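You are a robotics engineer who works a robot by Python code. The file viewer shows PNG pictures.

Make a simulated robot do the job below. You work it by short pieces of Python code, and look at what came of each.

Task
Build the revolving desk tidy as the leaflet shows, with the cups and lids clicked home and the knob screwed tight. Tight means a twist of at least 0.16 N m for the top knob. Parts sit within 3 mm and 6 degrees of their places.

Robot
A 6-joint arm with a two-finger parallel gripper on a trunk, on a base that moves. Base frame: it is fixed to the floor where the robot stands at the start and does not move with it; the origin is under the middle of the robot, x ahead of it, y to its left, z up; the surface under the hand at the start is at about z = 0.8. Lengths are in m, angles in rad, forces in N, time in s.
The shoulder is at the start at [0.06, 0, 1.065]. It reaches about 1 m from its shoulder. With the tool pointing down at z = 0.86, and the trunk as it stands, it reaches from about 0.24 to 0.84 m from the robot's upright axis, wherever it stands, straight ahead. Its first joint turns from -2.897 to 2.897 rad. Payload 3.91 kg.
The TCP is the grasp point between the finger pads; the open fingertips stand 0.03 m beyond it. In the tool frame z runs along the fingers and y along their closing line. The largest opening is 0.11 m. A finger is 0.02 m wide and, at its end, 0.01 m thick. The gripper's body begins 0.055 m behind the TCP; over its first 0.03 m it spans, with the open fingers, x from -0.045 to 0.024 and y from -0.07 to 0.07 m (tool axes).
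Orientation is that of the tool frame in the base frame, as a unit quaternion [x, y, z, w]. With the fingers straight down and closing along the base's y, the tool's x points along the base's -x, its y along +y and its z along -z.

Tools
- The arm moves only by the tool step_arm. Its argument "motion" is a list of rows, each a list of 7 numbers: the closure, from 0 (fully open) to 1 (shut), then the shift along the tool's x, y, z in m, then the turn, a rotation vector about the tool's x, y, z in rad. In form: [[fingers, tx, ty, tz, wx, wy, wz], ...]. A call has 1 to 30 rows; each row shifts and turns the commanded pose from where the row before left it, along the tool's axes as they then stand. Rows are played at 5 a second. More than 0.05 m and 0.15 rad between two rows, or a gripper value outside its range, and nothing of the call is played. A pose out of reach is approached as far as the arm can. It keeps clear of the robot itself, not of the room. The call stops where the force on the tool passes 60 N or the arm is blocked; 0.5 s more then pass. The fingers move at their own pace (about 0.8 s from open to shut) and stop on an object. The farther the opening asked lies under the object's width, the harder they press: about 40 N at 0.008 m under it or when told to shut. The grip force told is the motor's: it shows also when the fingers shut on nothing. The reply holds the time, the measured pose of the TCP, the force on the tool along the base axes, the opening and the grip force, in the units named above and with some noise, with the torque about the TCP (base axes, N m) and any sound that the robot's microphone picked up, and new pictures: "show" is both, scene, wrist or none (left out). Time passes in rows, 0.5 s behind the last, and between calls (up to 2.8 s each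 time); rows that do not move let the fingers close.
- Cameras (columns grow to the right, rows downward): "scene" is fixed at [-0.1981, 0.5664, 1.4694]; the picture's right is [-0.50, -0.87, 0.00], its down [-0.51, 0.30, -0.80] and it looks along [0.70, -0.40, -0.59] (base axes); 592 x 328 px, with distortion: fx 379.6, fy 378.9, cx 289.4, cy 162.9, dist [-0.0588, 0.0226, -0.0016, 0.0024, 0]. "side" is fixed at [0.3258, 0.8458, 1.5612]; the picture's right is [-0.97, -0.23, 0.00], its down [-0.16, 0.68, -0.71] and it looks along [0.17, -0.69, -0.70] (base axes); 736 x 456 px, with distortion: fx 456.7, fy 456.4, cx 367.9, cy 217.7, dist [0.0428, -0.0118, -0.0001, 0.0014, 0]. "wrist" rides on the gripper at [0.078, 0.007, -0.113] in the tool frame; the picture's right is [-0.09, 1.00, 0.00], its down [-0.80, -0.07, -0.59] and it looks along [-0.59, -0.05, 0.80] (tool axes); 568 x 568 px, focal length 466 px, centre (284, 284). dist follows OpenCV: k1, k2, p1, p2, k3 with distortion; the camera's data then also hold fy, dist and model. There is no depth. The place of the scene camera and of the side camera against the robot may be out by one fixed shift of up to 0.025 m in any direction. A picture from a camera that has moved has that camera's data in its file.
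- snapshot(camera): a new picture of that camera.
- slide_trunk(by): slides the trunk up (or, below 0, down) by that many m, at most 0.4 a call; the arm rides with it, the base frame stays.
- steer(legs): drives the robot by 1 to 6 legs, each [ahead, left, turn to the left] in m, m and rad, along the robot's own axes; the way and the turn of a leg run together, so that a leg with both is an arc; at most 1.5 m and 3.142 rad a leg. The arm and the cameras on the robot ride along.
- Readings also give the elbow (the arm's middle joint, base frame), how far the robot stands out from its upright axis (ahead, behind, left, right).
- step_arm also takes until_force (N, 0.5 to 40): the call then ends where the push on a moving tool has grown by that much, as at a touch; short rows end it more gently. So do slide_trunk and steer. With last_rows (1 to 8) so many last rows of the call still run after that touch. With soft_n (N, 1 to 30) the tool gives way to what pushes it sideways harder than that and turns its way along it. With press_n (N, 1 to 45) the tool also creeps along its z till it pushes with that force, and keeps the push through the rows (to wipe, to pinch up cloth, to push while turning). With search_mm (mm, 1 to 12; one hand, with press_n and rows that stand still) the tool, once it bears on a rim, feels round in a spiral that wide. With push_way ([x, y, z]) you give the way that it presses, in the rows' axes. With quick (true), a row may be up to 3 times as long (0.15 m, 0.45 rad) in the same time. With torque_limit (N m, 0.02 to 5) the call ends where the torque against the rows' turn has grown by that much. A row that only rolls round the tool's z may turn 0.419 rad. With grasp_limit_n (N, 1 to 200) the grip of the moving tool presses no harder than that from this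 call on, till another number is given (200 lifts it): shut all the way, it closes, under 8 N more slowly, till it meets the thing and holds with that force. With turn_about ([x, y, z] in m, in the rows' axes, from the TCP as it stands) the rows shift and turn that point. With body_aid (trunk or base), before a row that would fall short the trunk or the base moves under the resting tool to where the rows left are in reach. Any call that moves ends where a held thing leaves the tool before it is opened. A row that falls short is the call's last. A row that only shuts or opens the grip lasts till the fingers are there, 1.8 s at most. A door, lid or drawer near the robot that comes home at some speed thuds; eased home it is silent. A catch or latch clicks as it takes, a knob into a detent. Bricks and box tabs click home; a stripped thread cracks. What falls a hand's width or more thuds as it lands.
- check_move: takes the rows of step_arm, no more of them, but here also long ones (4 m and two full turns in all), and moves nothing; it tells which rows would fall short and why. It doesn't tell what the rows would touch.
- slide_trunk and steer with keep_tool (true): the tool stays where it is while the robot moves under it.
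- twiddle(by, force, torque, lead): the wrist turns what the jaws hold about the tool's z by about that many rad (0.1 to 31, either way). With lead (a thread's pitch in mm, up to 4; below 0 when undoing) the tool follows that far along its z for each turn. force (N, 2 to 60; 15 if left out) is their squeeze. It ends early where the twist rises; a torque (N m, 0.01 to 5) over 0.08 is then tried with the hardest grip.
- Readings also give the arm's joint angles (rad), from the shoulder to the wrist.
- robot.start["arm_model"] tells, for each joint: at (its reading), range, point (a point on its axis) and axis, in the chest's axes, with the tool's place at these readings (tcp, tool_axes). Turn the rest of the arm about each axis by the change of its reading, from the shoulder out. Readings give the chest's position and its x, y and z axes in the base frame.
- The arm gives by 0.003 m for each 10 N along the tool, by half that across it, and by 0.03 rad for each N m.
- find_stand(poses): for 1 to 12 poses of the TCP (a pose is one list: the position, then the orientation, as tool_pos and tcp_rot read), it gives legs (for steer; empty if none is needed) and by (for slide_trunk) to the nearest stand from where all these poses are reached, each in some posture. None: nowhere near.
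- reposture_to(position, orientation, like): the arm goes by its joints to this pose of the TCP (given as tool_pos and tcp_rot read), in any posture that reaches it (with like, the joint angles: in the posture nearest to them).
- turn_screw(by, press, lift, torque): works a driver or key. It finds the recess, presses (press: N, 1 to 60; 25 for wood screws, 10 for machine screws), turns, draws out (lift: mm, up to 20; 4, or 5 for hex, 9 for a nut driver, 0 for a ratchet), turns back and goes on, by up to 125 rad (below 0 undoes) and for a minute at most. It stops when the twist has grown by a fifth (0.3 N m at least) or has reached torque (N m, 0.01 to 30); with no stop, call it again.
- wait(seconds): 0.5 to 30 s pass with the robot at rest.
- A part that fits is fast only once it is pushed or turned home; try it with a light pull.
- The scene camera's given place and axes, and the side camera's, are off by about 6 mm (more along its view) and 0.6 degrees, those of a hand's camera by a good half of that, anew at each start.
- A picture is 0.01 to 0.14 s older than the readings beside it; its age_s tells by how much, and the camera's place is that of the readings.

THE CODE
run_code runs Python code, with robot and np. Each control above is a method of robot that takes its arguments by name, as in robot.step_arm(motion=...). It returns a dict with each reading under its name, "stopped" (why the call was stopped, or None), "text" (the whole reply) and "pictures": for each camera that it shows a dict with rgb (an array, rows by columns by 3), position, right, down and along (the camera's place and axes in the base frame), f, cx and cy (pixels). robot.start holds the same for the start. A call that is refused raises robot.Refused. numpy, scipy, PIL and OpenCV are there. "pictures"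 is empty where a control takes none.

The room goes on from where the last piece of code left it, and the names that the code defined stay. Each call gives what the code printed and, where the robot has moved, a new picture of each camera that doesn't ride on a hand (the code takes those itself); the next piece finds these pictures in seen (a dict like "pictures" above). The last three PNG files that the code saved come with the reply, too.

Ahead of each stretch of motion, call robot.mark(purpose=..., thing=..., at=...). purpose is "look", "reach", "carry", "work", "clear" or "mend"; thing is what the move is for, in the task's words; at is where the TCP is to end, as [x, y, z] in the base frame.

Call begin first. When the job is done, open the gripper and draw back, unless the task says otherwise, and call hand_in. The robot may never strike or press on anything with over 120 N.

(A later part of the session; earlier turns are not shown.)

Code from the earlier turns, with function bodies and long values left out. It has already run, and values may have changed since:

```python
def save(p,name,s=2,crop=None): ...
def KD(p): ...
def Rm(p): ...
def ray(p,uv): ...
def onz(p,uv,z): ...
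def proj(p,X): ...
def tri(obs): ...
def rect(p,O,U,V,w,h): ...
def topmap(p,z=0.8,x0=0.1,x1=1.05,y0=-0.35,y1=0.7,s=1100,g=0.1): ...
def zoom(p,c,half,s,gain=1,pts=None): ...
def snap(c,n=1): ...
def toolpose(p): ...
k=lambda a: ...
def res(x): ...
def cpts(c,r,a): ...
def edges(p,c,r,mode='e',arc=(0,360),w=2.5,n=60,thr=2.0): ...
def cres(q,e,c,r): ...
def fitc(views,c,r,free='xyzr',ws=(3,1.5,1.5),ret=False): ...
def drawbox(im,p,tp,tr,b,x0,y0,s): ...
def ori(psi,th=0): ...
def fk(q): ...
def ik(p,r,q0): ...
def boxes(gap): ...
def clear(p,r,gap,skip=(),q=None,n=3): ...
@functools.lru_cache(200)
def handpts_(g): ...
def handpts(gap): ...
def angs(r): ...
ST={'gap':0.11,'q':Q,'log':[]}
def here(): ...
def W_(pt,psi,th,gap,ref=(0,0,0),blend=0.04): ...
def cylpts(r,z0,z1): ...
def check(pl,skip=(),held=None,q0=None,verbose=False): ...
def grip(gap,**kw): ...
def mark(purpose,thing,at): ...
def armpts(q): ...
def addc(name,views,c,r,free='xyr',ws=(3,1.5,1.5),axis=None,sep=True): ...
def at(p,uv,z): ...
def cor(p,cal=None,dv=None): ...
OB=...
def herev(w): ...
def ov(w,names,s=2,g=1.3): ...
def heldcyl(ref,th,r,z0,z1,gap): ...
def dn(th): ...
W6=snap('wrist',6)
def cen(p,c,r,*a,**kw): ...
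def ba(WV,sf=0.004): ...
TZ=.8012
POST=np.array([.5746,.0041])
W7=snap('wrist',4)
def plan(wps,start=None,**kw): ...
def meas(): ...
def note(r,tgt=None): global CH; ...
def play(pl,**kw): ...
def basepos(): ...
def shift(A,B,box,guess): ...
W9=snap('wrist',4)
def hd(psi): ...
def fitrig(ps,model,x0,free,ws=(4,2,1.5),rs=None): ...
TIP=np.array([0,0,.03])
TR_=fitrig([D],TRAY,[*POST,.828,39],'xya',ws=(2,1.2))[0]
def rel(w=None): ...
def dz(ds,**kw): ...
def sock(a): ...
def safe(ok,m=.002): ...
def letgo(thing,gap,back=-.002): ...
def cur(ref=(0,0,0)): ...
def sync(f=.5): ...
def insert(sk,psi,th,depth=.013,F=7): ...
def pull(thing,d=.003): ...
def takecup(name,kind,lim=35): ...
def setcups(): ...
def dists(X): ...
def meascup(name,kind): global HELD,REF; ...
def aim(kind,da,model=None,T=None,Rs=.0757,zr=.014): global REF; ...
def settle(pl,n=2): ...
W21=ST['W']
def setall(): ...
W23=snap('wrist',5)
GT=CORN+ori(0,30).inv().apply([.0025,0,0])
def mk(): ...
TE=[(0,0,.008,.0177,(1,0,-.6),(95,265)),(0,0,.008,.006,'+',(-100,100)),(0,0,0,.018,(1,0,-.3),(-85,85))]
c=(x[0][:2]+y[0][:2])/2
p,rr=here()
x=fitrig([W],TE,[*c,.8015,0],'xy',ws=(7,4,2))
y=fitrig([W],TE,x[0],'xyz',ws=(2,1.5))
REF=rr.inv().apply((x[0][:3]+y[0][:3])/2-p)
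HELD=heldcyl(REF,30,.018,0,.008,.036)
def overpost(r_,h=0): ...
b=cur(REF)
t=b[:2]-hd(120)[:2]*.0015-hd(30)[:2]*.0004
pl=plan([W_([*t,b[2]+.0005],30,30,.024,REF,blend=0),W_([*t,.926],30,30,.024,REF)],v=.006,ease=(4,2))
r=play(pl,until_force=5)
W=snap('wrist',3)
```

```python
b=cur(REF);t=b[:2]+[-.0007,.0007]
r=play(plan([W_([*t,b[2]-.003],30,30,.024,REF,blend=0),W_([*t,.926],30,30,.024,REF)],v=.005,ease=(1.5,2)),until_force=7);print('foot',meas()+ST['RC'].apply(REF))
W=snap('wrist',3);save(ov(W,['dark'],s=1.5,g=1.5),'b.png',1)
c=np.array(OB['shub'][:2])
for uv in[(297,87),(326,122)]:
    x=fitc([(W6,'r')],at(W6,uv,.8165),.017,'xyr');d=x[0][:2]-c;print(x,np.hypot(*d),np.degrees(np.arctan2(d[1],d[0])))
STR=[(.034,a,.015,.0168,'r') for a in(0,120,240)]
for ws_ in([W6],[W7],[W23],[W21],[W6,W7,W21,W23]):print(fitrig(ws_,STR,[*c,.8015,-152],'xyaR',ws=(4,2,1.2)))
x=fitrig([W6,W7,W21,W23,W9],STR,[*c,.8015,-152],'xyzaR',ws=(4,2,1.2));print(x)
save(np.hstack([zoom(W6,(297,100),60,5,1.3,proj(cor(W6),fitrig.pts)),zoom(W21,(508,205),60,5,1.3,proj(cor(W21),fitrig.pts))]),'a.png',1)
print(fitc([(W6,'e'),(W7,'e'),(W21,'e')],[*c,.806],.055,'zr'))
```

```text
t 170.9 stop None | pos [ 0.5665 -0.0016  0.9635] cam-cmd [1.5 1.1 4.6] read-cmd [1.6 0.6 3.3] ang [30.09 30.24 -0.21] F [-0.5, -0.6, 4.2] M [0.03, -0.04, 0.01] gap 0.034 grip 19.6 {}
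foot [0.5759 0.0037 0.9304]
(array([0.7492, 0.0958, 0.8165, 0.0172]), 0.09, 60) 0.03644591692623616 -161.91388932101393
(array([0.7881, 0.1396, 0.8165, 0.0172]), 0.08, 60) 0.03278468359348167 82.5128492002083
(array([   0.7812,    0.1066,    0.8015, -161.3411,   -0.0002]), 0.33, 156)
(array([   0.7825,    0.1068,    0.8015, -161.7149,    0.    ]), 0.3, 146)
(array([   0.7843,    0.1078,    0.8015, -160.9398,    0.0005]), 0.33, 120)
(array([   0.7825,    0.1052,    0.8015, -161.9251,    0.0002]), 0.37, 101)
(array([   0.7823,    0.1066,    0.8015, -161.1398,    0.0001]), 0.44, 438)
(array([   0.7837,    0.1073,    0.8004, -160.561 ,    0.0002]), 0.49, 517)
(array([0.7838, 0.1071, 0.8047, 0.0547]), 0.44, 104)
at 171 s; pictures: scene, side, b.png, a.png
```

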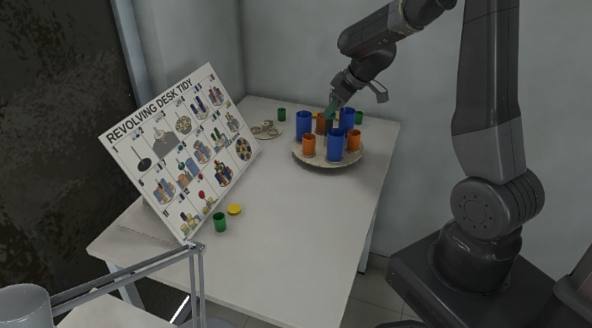

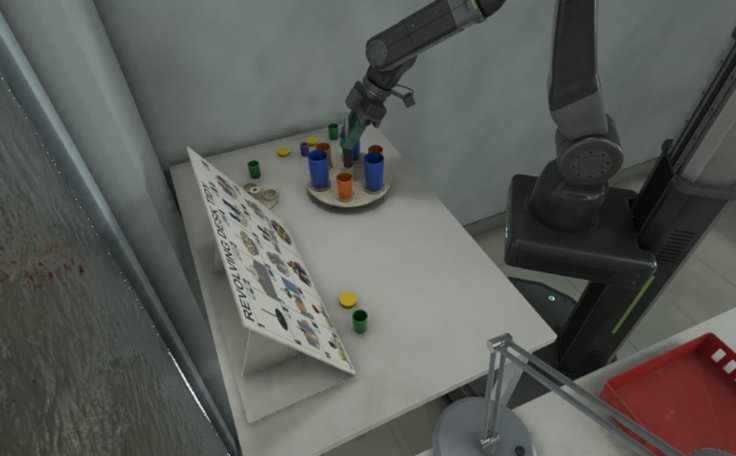

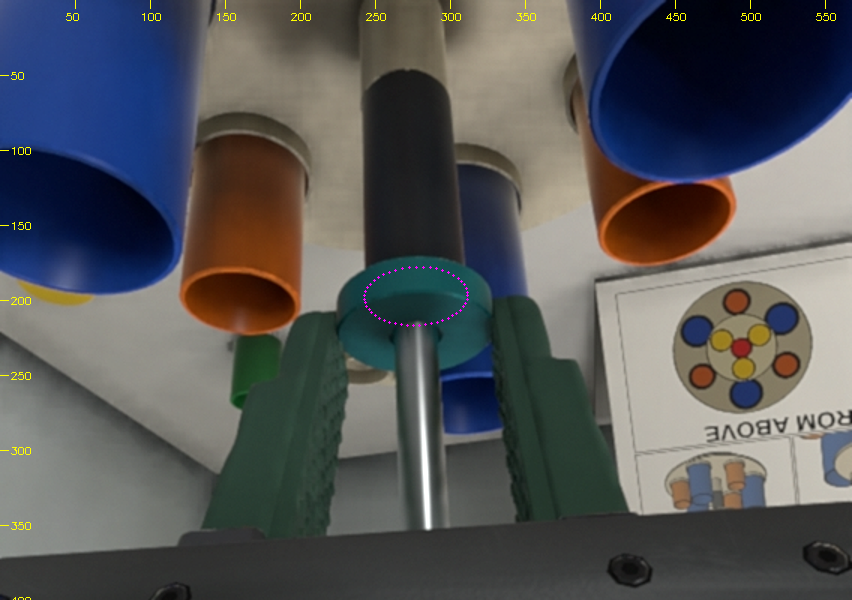

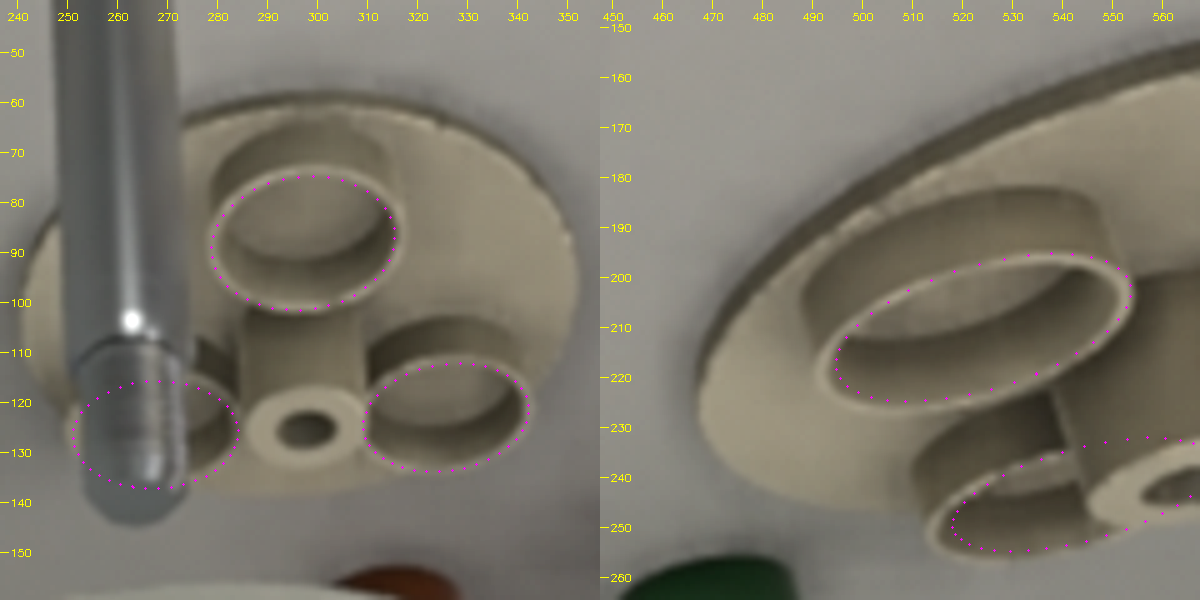

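```python
OB['teal']=[*POST,.018,.930,.938];OB['stray']=[*c,.055,TZ,.8155]
def mk():
    t0=cur(TIP)
    return settle(plan([W_(t0+[-.004,0,.105],30,27,.048,TIP,blend=.018),W_([.70,.07,.99],33,8,.044,TIP,blend=.07),W_([*c,.87],35,0,.042,TIP,blend=.03),W_([*c,.834],35,0,.042,TIP)]),1)
g0=ST['gap'];ST['gap']=.048;safe(check(mk(),skip=('table',)),.004);ST['gap']=g0
letgo('teal washer',.048,back=.002);sync(.7);pl=mk();mark('reach','small tray',W_([*c,.818],35,0,0,TIP));play(pl)
W25=W=snap('wrist',4)
STR=[(.034,a,.014,.0172,'r') for a in(0,120,240)]
x=fitrig([W],STR,[*c,.8012,79],'xya',ws=(8,4,2));x=fitrig([W],STR,x[0],'xyzaR',ws=(2,1.5));print(x)
h=fitc([(W,'+')],x[0][:3]+[0,0,.028],.006,'zr');print(h)
for a in(0,120,240):print(fitc([(W,'r')],x[0][:3]+hd(x[0][3]+a)*.034+[0,0,.014],.0172,'xyr'))
save(zoom(W,(284,284),284,2,1.3,proj(cor(W),fitrig.pts))[:760],'b.png',1)
D=snap('side',6);S=snap('scene',6)
RIMS=[(.0757,a,.0935,.0236,(1,1,-1.),(110,250)) for a in(0,120,240)]+[(.0757,a,.0646,.0186,(-1,.5,1.),(110,250)) for a in(60,180,300)]
print(fitrig([D,S],RIMS,TR_[:4],'xyza',ws=(2,1.2)))
```

```text
rows 15 ikerr 0.0000 maxdq 0.13 min|q6| 0.59 qend [-0.24  1.23  0.    0.56 -0.    1.35 -0.37]
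   [(0.0071, 'teal', 'fR', 0), (0.0103, 'shub', 'fL', 13), (0.0171, 'dark', 'fR', 0), (0.0182, 'post', 'fL', 2), (0.0185, 'stray', 'fL', 13), (0.0275, 'blue3', 'fL', 0)]
t 171.7 stop None | pos [0.5661 0.0005 0.9617] cam-cmd [0.7 2.7 0.9] read-cmd [ 1.4  3.1 -0.5] ang [30.23 29.99 -0.02] F [-0.6, -0.3, -0.1] M [-0.01, -0.04, 0.0] gap 0.0481 grip 0.0 {}
t 175.0 stop None | pos [0.7832 0.1083 0.8648] cam-cmd [0.3 1.3 1.7] read-cmd [-1.6  1.3 -1. ] ang [34.75  0.39 -0.08] F [0.6, -0.2, -0.2] M [0.01, -0.02, 0.0] gap 0.0422 grip 0.3 {}
(array([ 0.7849,  0.1067,  0.804 , 78.4718, -0.0004]), 0.34, 133)
(array([0.7849, 0.1067, 0.8325, 0.006 ]), 0.3, 57)
(array([0.7914, 0.1395, 0.818 , 0.0173]), 0.19, 29)
(array([0.753 , 0.0961, 0.818 , 0.0172]), 0.25, 60)
(array([0.8102, 0.0843, 0.818 , 0.0171]), 0.52, 43)
(array([ 0.575 ,  0.0049,  0.8264, 39.8692,  0.    ]), 0.21, 692)
at 175 s; pictures: scene, side, b.png
```

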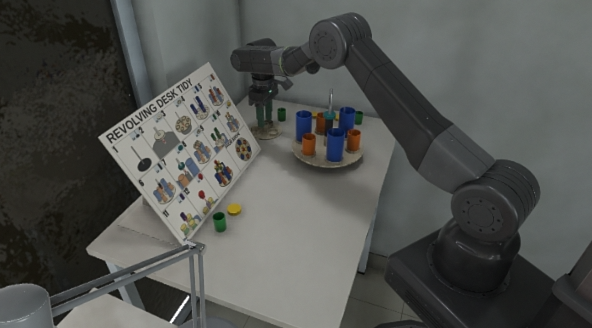

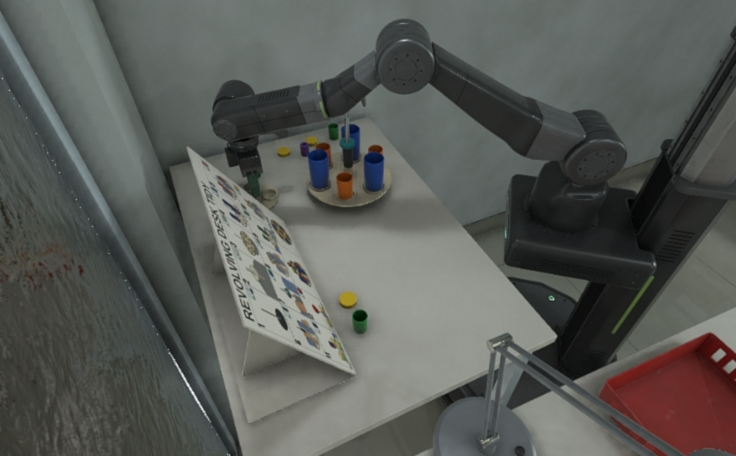

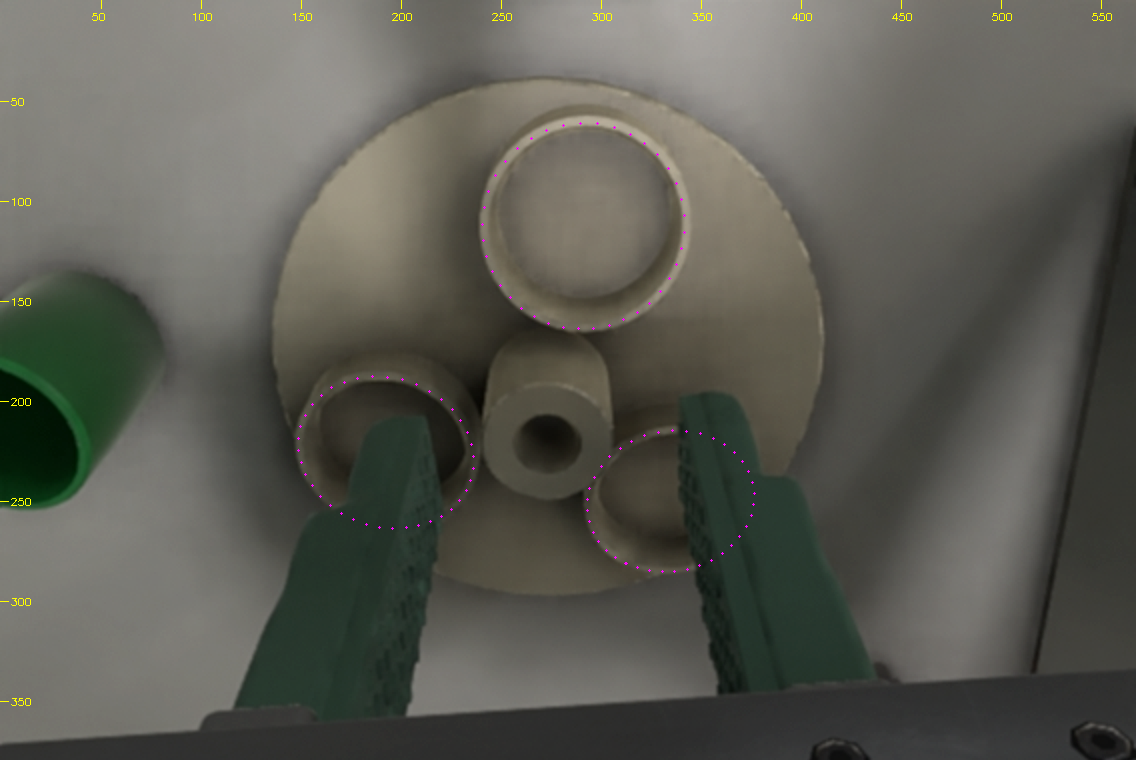

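```python
TR_[3]=39.8;setall()
ST['PC']=here()[0];c=x[0][:2]
play(plan([W_([*c,.8203],35,0,.042,TIP)],v=.005),until_force=4)
r=grip(.012,grasp_limit_n=40);assert abs(r['finger_gap']-.0228)<.003
W=snap('wrist',5);p,rr=here()
STR=[(.0338,a,.0155,.0172,'r') for a in(0,120,240)]
STF=STR+[(0,0,.0295,.006,'+'),(0,0,.0295,.0118,'e')]
x=fitrig([W],STF,[*c,.8018,78.5],'xya',ws=(8,4,2));y=fitrig([W],STF,x[0],'xyza',ws=(2,1.5));print(x,y)
save(zoom(W,(284,200),190,2,1.3,proj(cor(W),fitrig.pts)),'c.png',1)
REF=rr.inv().apply((x[0][:3]+y[0][:3])/2-p);print(REF,rr.inv().apply(x[0][:3]-p),rr.inv().apply(y[0][:3]-p));assert abs(REF[1])<.001
PS=35+TR_[3]-y[0][3];print(PS)
HELD=heldcyl(REF,0,.055,0,.016,.024);del OB['stray'],OB['shub'];sync(.5)
pl=settle(plan([W_(cur(REF)+[-.003,0,.07],34,0,.012,REF,blend=.03),W_([.69,.06,1.035],10,0,.012,REF,blend=.06),W_([*POST,1.038],PS,0,.012,REF,blend=.014),W_([*POST,1.024],PS,0,.012,REF)]))
safe(check(pl,held=HELD,skip=('table',)),.006);mark('carry','small tray',W_([*POST,.938],PS,0,0,REF));play(pl)
W=snap('wrist',5);S=snap('scene',8);D=snap('side',8);p,rr=here();b=p+rr.apply(REF);print('foot',b)
y=fitrig([W],STF,[*b,TR_[3]],'xyza',ws=(3,1.5));print(y)
M=[(0,0,.0045,.0547,(-1,0,1),(90,270)),(0,0,0,.0547,(-1,0,1),(-90,90))]
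print(fitrig([S,D],M,[*b,0],'xy',ws=(2,1.5)),fitrig([S,D],M,[*b,0],'xyz',ws=(2,1.5)),fitrig([S,D],M+STR,[*b,TR_[3]],'xyza',ws=(2,1.2)))
save(np.hstack([zoom(S,(331,85),30,9,1.3,proj(cor(S),fitrig.pts)),zoom(D,(347,108),30,9,1.3,proj(cor(D),fitrig.pts))]),'a.png',1)
z=fitrig([W],RIMS,TR_[:4],'xya',ws=(5,3,1.5));print('big tray in wrist view',z)
save(zoom(W,(284,284),284,2,1.3,proj(cor(W),fitrig.pts))[:760],'b.png',1)
```

```text
t 176.5 stop None | pos [0.7848 0.1063 0.8513] cam-cmd [ 0.8 -0.1  1.7] read-cmd [-1.  -0.4 -0.5] ang [34.69  0.37 -0.14] F [0.3, -0.7, -0.4] M [0.01, 0.01, 0.0] gap 0.0422 grip 0.1 {}
t 177.3 stop None | pos [0.7851 0.1066 0.8515] cam-cmd [ 0.2 -0.5  1.6] read-cmd [ 0.1  0.5 -0. ] ang [34.7   0.23 -0.12] F [0.0, 0.3, 0.0] M [0.0, 0.08, -0.02] gap 0.0224 grip 39.7 {'mean force': [0.07, -0.07, 0.03]}
(array([ 0.7838,  0.105 ,  0.8018, 78.5084,  0.    ]), 0.5, 227) (array([ 0.7839,  0.1051,  0.8015, 78.4216,  0.    ]), 0.47, 223)
[ 0.0019 -0.0002  0.0503] [ 0.002  -0.0002  0.0501] [ 0.0018 -0.0002  0.0504]
-3.6215712256218495
rows 15 ikerr 0.0000 maxdq 0.12 min|q6| 1.34 qend [-0.14  0.52  0.    1.27 -0.    1.36  0.2 ]
   [(0.0099, 'post', 'held', 12), (0.021, 'green2', 'held', 0), (0.0296, 'post', 'fL', 12), (0.0398, 'leaflet', 'arm', 0), (0.0403, 'blue1', 'held', 4), (0.0511, 'leaflet', 'held', 2)]
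t 180.4 stop None | pos [0.5752 0.0036 1.0717] cam-cmd [-1.5 -0.8 -2.2] read-cmd [-1.2  0.1 -3.8] ang [-3.62 -0.13 -0.03] F [0.2, 0.1, -0.7] M [-0.02, 0.0, 0.0] gap 0.0222 grip 40.1 {'mean force': [0.18, 0.2, -0.81]}
foot [0.573  0.0033 1.0218]
(array([ 0.5733,  0.0033,  1.0215, 40.1799,  0.    ]), 0.49, 217)
(array([0.5733, 0.0061, 1.0218, 0.    , 0.    ]), 0.3, 208) (array([0.5743, 0.0038, 1.0202, 0.    , 0.    ]), 0.28, 205) (array([ 0.5743,  0.0025,  1.0191, 37.059 ,  0.    ]), 0.37, 480)
big tray in wrist view (array([ 0.5743,  0.0037,  0.8275, 39.4553,  0.    ]), 0.17, 153)
at 180 s; pictures: scene, side, c.png, a.png, b.png
```

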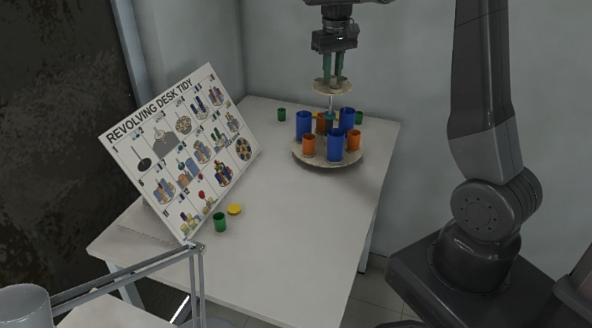

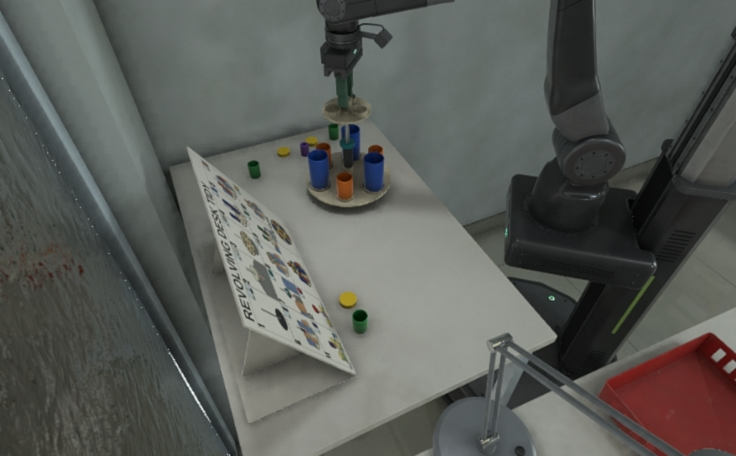

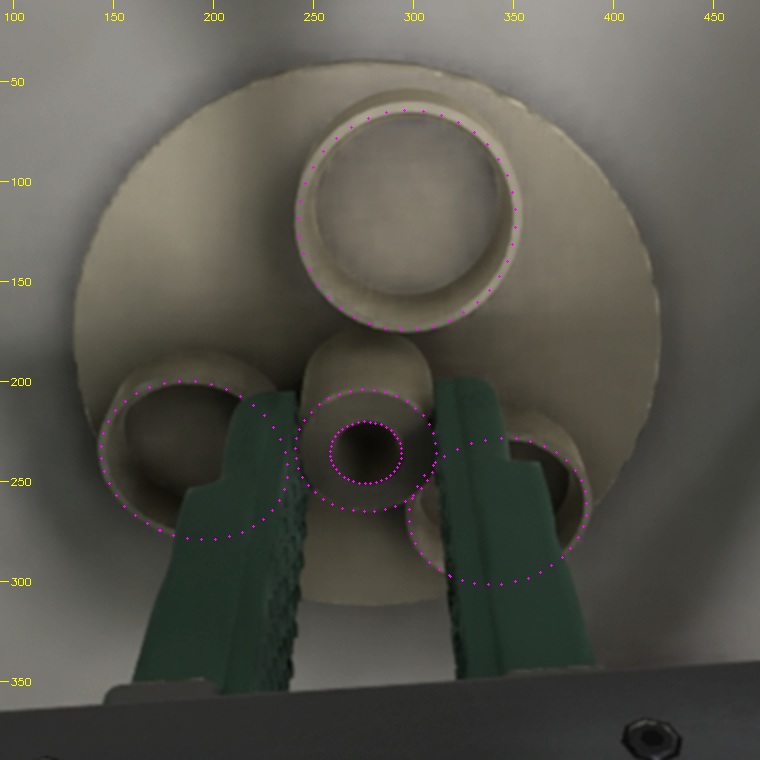

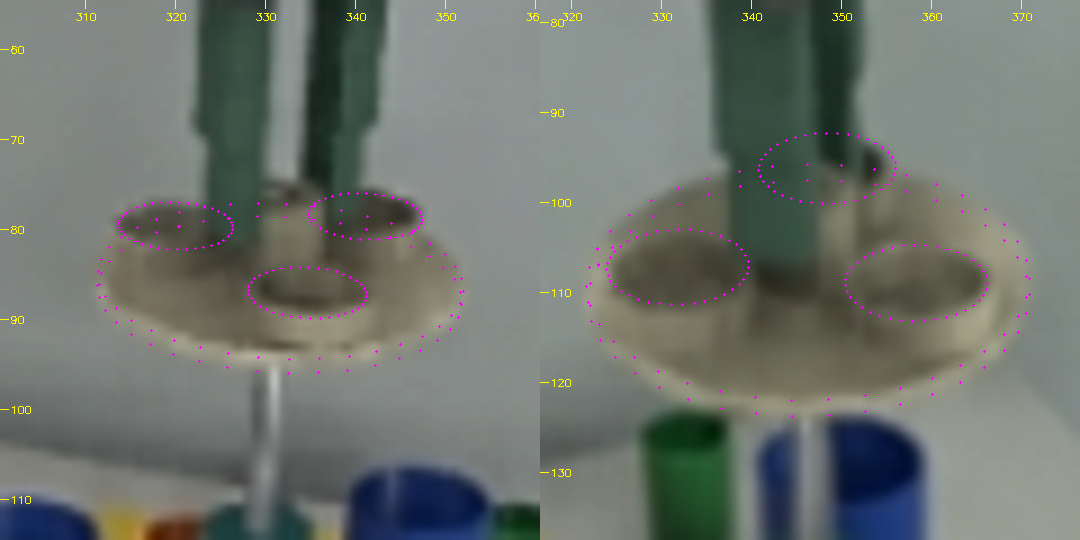

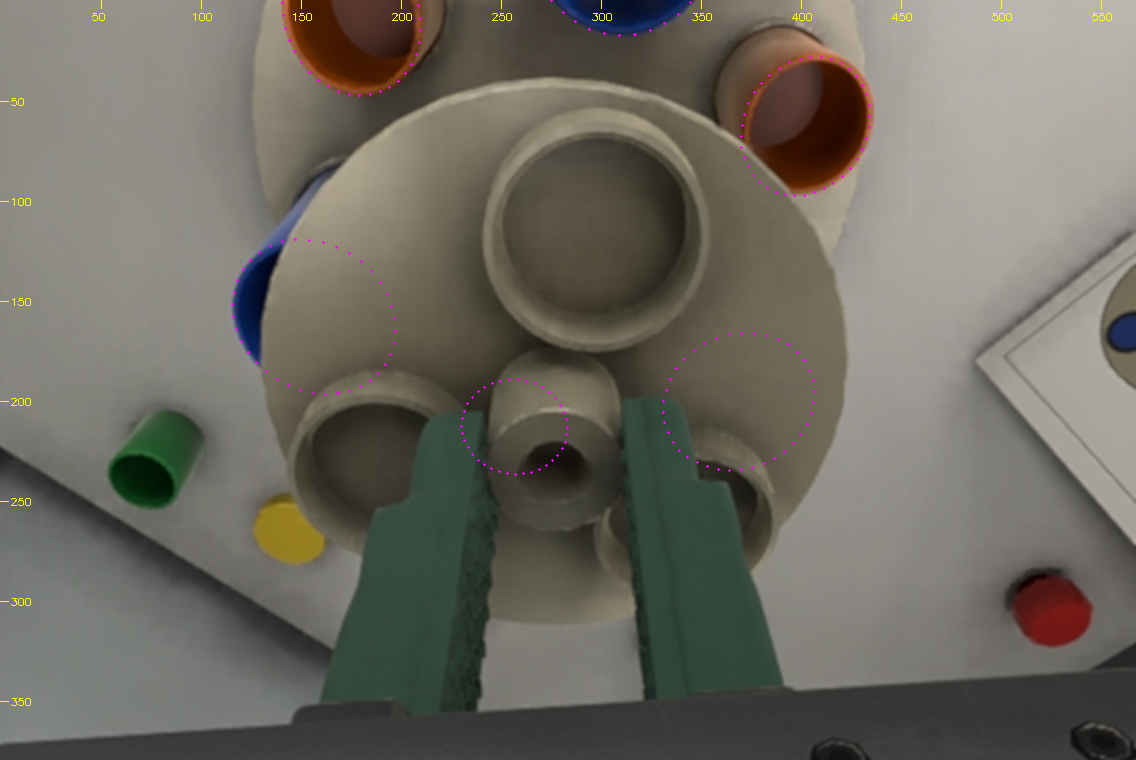

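```python
W26=W
ST['PC']=np.array([.5738,.0038,1.021])-ST['RC'].apply(REF)
pl=plan([W_([.5744,.0036,1.016],PS-.4,.2,.012,REF,blend=0),W_([.5744,.0036,.934],PS-.4,.2,.012,REF)],v=.006,ease=(2,2));check(pl,skip=('table',))
r=play(pl,until_force=7);print('foot',meas()+ST['RC'].apply(REF))
W=snap('wrist',3);save(ov(W,['post'],g=1.5),'b.png',1)
```

```text
rows 17 ikerr 0.0000 maxdq 0.01 min|q6| 1.13 qend [-0.14  0.61  0.    1.4  -0.    1.13  0.21]
   [(0.0008, 'post', 'fR2', 14), (0.0162, 'teal', 'fL', 16), (0.0247, 'dark', 'fL', 16), (0.0468, 'blue1', 'fR', 16), (0.0473, 'blue3', 'fL', 16), (0.0528, 'blue2', 'fR', 16)]
t 184.8 stop stopped in row 17: the force on the tool changed by as much as was asked; the commanded pose now lies on the row's line, as far along as the tool got | pos [0.5763 0.0041 0.9896] cam-cmd [ 0.4  0.1 -0.1] read-cmd [-0.1  1.2 -0.7] ang [-4.1   0.41  0.28] F [-2.6, 2.3, -0.5] M [0.09, 0.07, 0.02] gap 0.0222 grip 39.9 {}
foot [0.5745 0.0041 0.9393]
at 185 s; pictures: scene, side, b.png
```

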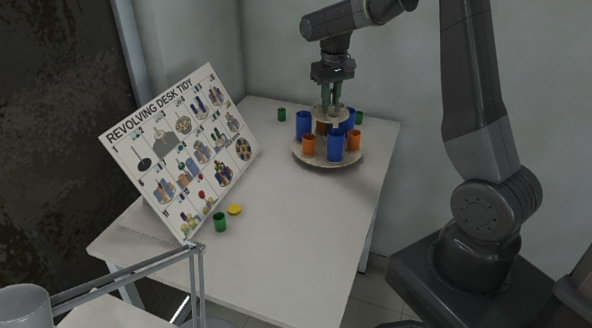

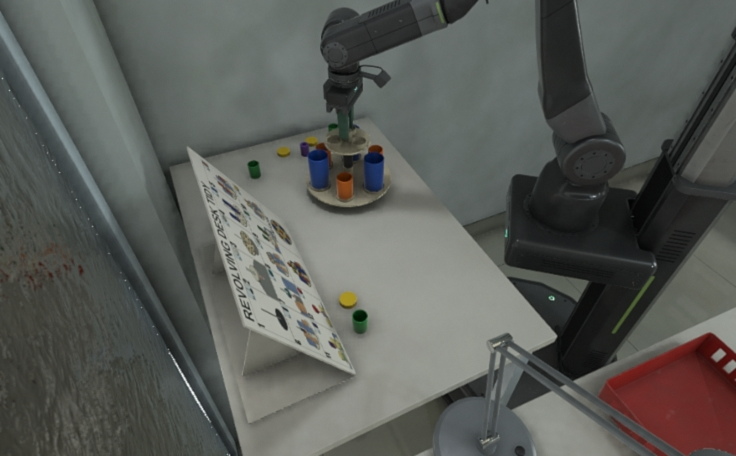

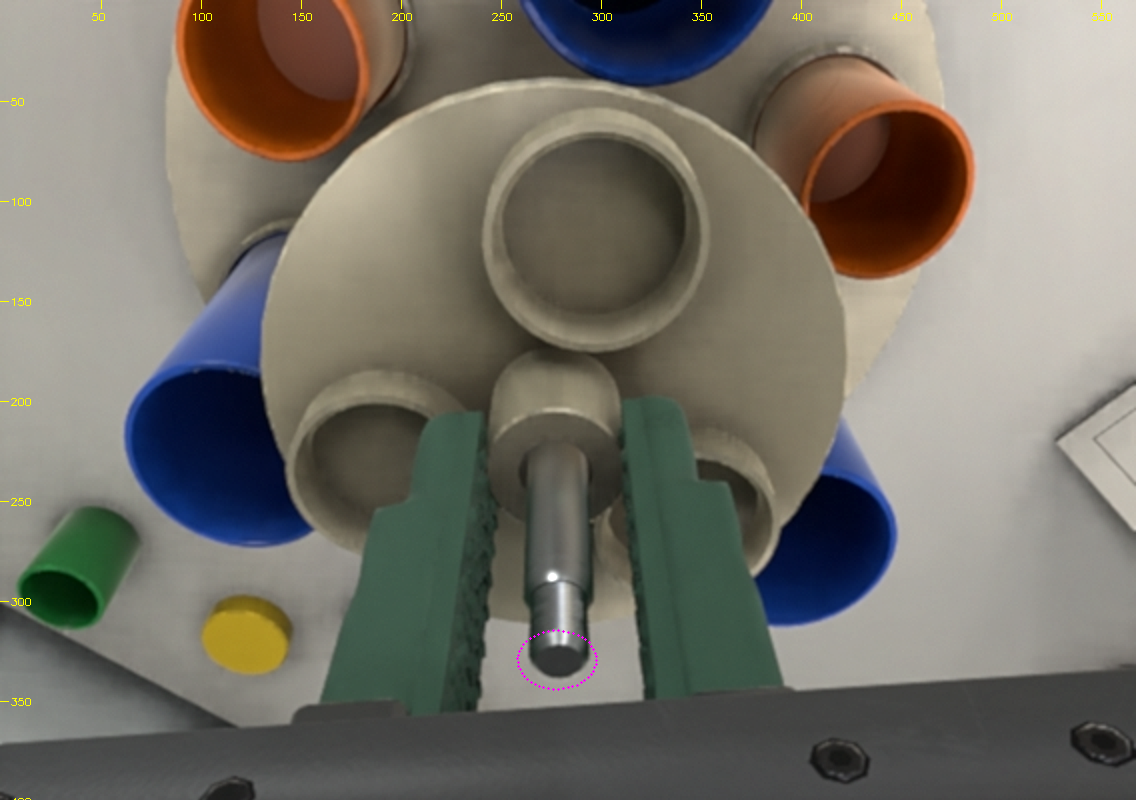

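```python
ST_=np.array([*POST,.9385,39.7])
OB['stray']=[*POST,.055,.9385,.954];OB['shub']=[*POST,.012,.9385,.968]
def ssock(a):return np.r_[POST,.9445]+hd(a)*.0338
c=np.array(OB['green3'][:2])
def mk():
    t0=cur(TIP)
    return plan([W_(t0+[0,0,.085],-6,0,.04,TIP,blend=.022),W_([.64,-.125,1.0],-30,0,.046,TIP,blend=.06),W_([*c,.89],-42,0,.046,TIP,blend=.035),W_([*c,.822],-42,0,.046,TIP)])
g0=ST['gap'];ST['gap']=.04;safe(check(mk(),skip=('table',)),.004);ST['gap']=g0
mark('clear','small tray',ST['PC']);grip(.04);sync(.7);pl=mk();mark('reach','green cup',pl['poses'][-1][0]);play(pl)
takecup('green3','green')
s_=ssock(ST_[3]-120)
pl=settle(plan([W_(cur(REF)+[0,0,.07],-43,0,.016,REF,blend=.03),W_([.635,-.11,.985],-52,0,.016,REF,blend=.05),W_(s_+[.004,-.006,.036],-56,0,.016,REF,blend=.014),W_(s_+[0,0,.022],-56,0,.016,REF)],v=.036))
safe(check(pl,held=HELD,skip=('table',)),.005);print(clear(W_(s_,-56,0,0,REF)[:3],ori(-56),.03));mark('carry','green cup',W_(s_,-56,0,0,REF));play(pl)
STM=STR+[(0,0,.0295,.0118,'e',(-80,80))]
sk=aim('green',-120,STM,ST_,.0338,.0155)
```

```text
rows 14 ikerr 0.0000 maxdq 0.09 min|q6| 1.09 qend [ 0.2   1.03  0.    1.02 -0.    1.09  0.53]
   [(0.0082, 'green3', 'fL', 12), (0.009, 'shub', 'fR', 0), (0.0147, 'post', 'fR', 0), (0.0186, 'stray', 'fL', 0), (0.0208, 'lid3', 'fR', 13), (0.0247, 'wall', 'arm', 11)]
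t 185.6 stop None | pos [0.5768 0.0023 0.9895] cam-cmd [ 1.2 -0.4  0.1] read-cmd [ 0.1 -1.9 -1.1] ang [-4.08  0.22  0.2 ] F [0.5, -0.7, 0.1] M [-0.06, 0.02, -0.02] gap 0.04 grip 0.1 {'mean force': [-0.85, 1.25, -0.12]}
t 189.4 stop None | pos [ 0.6758 -0.192   0.8509] cam-cmd [ 1.7  0.  -0.8] read-cmd [ 2.2 -0.2 -2.1] ang [-41.89  -0.     0.01] F [-0.2, 0.2, -0.1] M [0.0, 0.01, 0.0] gap 0.044 grip 0.0 {}
t 190.6 stop None | pos [ 0.6756 -0.1919  0.8506] cam-cmd [ 1.5  0.2 -1.1] read-cmd [ 2.   0.  -2.5] ang [-41.89   0.11   0.  ] F [-0.2, 1.0, -0.4] M [-0.02, -0.01, -0.02] gap 0.0288 grip 31.4 {'mean force': [0.1, 0.19, 0.05]}
top (array([ 0.6729, -0.1892,  0.8412,  0.0148]), 0.1, 60) REF [0.0036 0.0002 0.0491]
rows 13 ikerr 0.0000 maxdq 0.08 min|q6| 1.11 qend [-0.07  0.59  0.    1.33 -0.    1.22  1.04]
   [(0.0068, 'shub', 'held', 10), (0.0125, 'stray', 'held', 10), (0.0138, 'post', 'held', 10), (0.0189, 'post', 'fR2', 10), (0.0219, 'shub', 'fR', 10), (0.0241, 'wall', 'arm', 0)]
[(0.0096, 'stray', 'fL'), (0.0129, 'shub', 'fR'), (0.0189, 'post', 'fR2')]
t 194.1 stop None | pos [ 0.5802 -0.0357  1.0149] cam-cmd [-2.3 -3.4 -0.6] read-cmd [-1.6 -3.2 -1.7] ang [-56.24   0.2    0.06] F [-0.1, 0.5, 0.3] M [-0.02, -0.01, 0.0] gap 0.0288 grip 31.1 {'mean force': [-0.11, -0.07, 0.3]}
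tray (array([ 0.5743,  0.0022,  0.9386, 40.1129,  0.    ]), 0.48, 178) 
socket [ 0.5802 -0.0311  0.9541] foot (array([ 0.5789, -0.0341,  0.9659,  0.015 ]), 0.1, 60) dREF mm [-1.5 -0.1  0. ] off mm [  1.3   3.  -11.8]
at 194 s; pictures: scene, side, a.png, b.png
```

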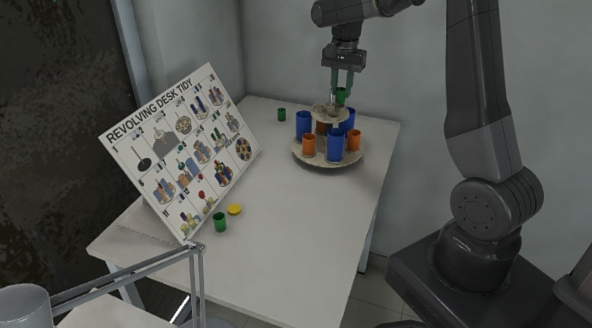

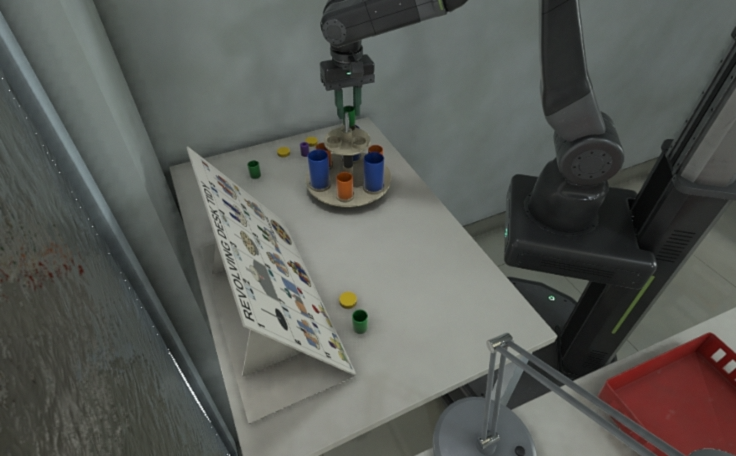

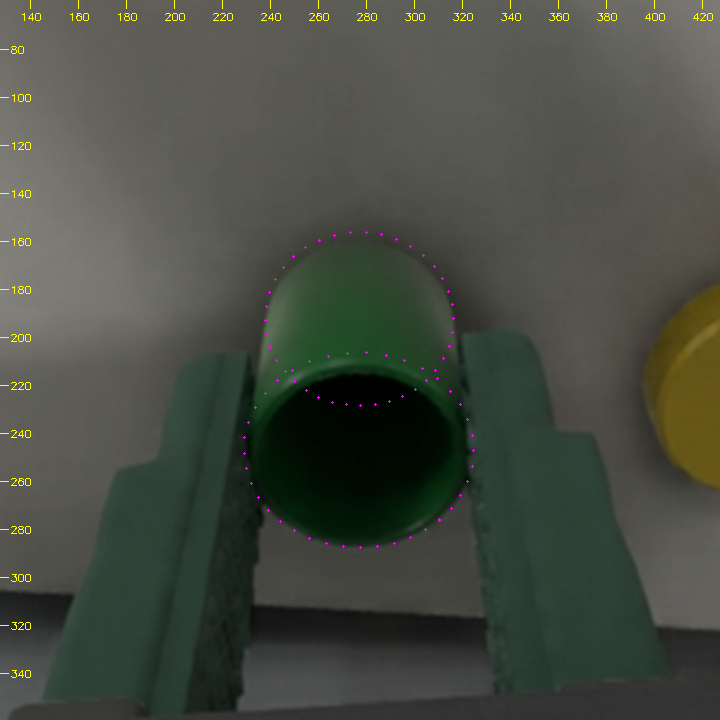

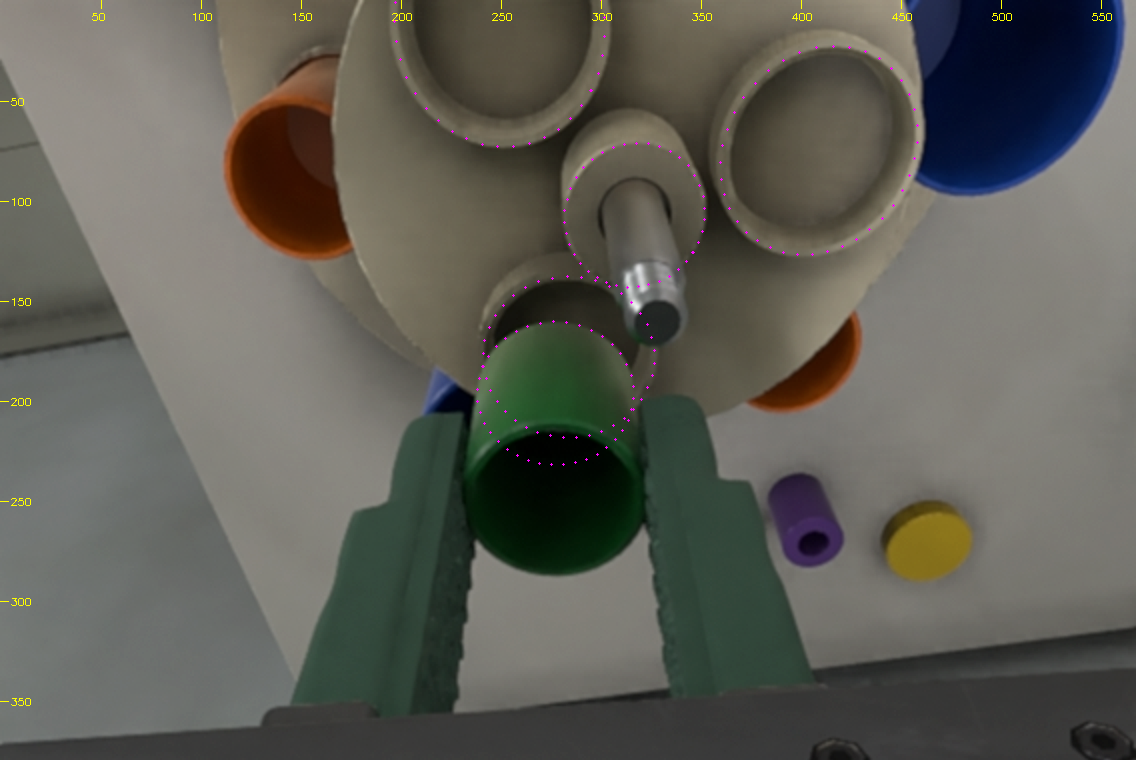

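```python
W27=ST['W']
def srel():
    w=snap('wrist',3);p,rr=toolpose(w);x=fitrig([w],STM,ST_,'xya',ws=(6,3,1.5));x=fitrig([w],STM,x[0],'xyza',ws=(2,1.5));print('small tray',x,'foot over tray',(p+rr.apply(REF))-x[0][:3])
    save(zoom(w,(284,284),284,1.6,1.3,proj(cor(w),fitrig.pts))[:600],'b.png',1);return x[0]
def part(sk,f):
    b=cur(REF);return np.r_[b[:2]+f*(sk[:2]-b[:2]),sk[2]]
r=insert(part(sk,.72),-56,0,depth=.015)
if 'snap' in str(r.get('heard')):pull('green cup')
x=srel()
```

```text
t 196.3 stop stopped in row 9: the force on the tool changed by as much as was asked; the commanded pose now lies on the row's line, as far along as the tool got | pos [ 0.5832 -0.0315  0.9944] cam-cmd [2.9 2.3 0.5] read-cmd [ 1.7  2.1 -1.3] ang [-56.24   0.27   0.1 ] F [0.3, 0.4, 2.8] M [0.04, 0.0, 0.03] gap 0.0288 grip 31.6 {}
foot [ 0.5821 -0.0299  0.9452]
small tray (array([ 0.575 ,  0.0023,  0.9387, 43.6028,  0.    ]), 0.53, 143) foot over tray [ 0.0078 -0.032   0.007 ]
at 196 s; pictures: scene, side, b.png
```

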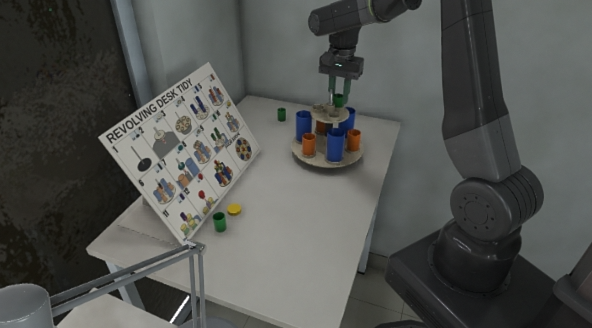

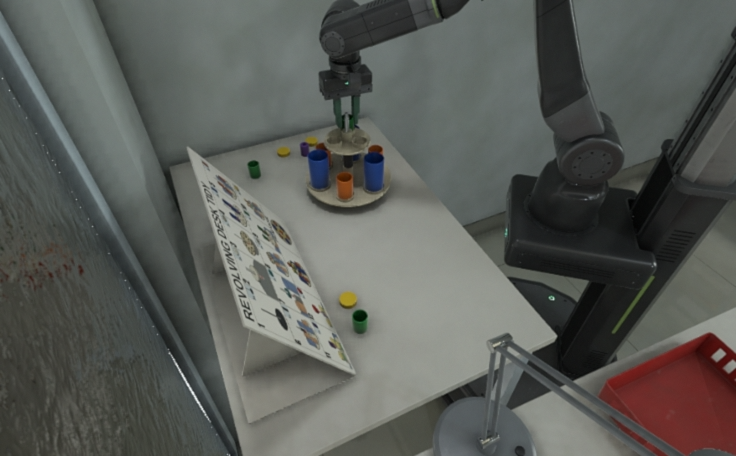

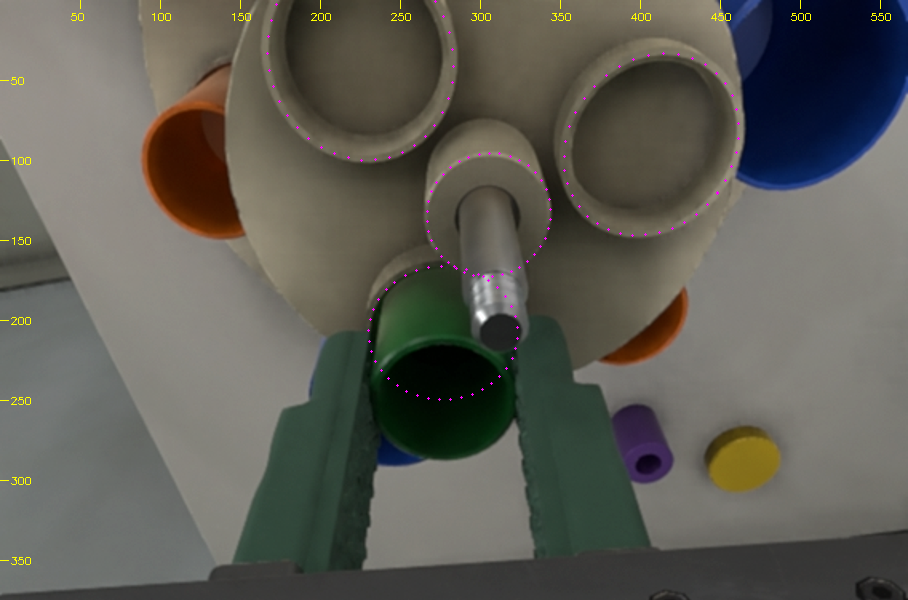

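```python
mark('work','green cup',ST['PC']+[0,0,-.002])
r=dz([[-.0007,-.0004,-.002],[-.0007,-.0004,-.002],-.002,-.002,-.002],until_force=18);print('foot',meas()+ST['RC'].apply(REF))
if 'snap' in str(r.get('heard')):pull('green cup',.004)
x=srel()
```

```text
t 198.1 stop stopped in row 5: the force on the tool changed by as much as was asked; the commanded pose now lies on the row's line, as far along as the tool got | pos [ 0.5805 -0.0311  0.993 ] cam-cmd [1.7 3.3 0.6] read-cmd [ 0.4  3.7 -1.4] ang [-56.27   0.16   0.74] F [1.0, -0.1, 3.4] M [0.02, -0.04, -0.02] gap 0.0288 grip 31.3 {}
foot [ 0.5794 -0.0294  0.9439]
small tray (array([ 0.574 ,  0.0036,  0.9392, 42.4308,  0.    ]), 0.48, 157) foot over tray [ 0.0067 -0.0328  0.0053]
at 198 s; pictures: scene, side, b.png
```

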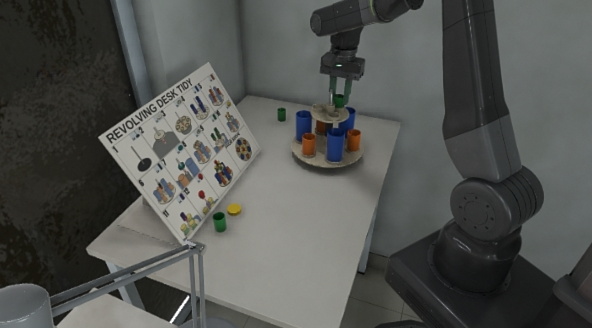

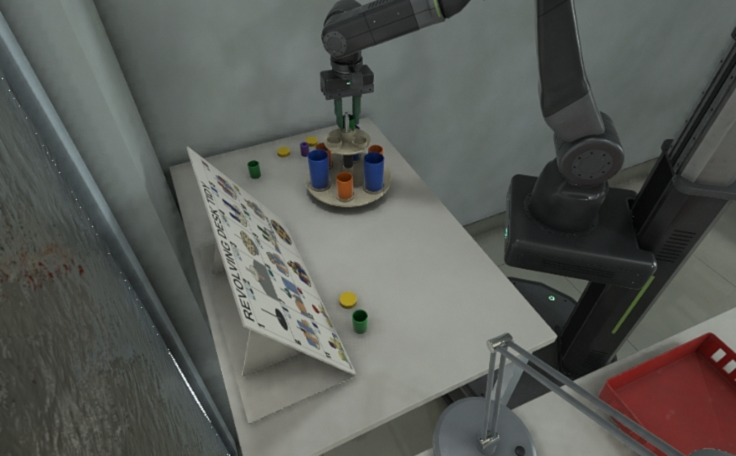

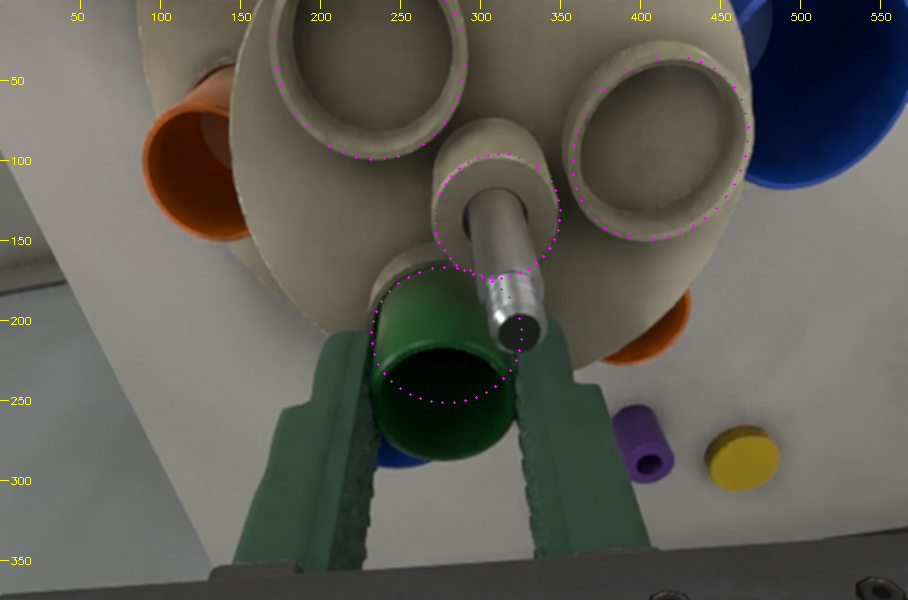

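```python
Wa=snap('wrist',4);print(ST['last']['text'])
pull('green cup',.004);x=srel();Wb=snap('wrist',4)
print('ring shift',shift(Wa,Wb,(228,150,290,200),(0,0)),'cup shift',shift(Wa,Wb,(240,240,310,292),(0,0)))
save(np.hstack([zoom(w,(285,190),110,3,1.6) for w in(Wa,Wb)]),'a.png',1)
```

```text
clock: 198.1
tool_pos: [0.5799, -0.0307, 0.9916]
tcp_rot: [0.472, 0.882, 0.006, 0.002]
ft_force: [1.0, -0.1, 3.4]
moment: [0.02, -0.04, -0.02]
finger_gap: 0.0288
gripper_force: 31.3
joint angles: [-0.061, 0.607, 0.0, 1.372, 0.009, 1.152, 1.04]
elbow: [0.2634, 0.0129, 1.3865]
joints allow a turn about the tool's z of: [1.92, -4.014]
trunk travel left (down, up): [-0.42, 0.12]
robot x, y, heading: [-0.0011, 0.0016, -0.001]
stands out: [0.641, 0.28, 0.28, 0.28]
chest position: [0.0008, 0.0004, 1.0047]
chest axes: [[1.0, 0.0, -0.0011], [0.0, 1.0, -0.0001], [0.0011, 0.0001, 1.0]]
stopped in row 5: the force on the tool changed by as much as was asked; the commanded pose now lies on the row's line, as far along as the tool got
t 198.8 stop None | pos [ 0.58   -0.0308  0.997 ] cam-cmd [0.8 3.6 0.2] read-cmd [ 0.2  3.9 -1.1] ang [-55.91  -0.06   0.09] F [-1.0, -0.7, -0.1] M [-0.02, -0.05, -0.01] gap 0.0288 grip 31.6 {'mean force': [-0.02, -0.28, 0.05]}
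small tray (array([ 0.574 ,  0.0041,  0.9387, 39.8138,  0.    ]), 0.46, 176) foot over tray [ 0.0052 -0.0331  0.0094]
ring shift [ 0.7617 -3.3339  0.9282] cup shift [ 0.0348 -0.0294  0.9709]
at 199 s; pictures: scene, side, b.png, a.png
```

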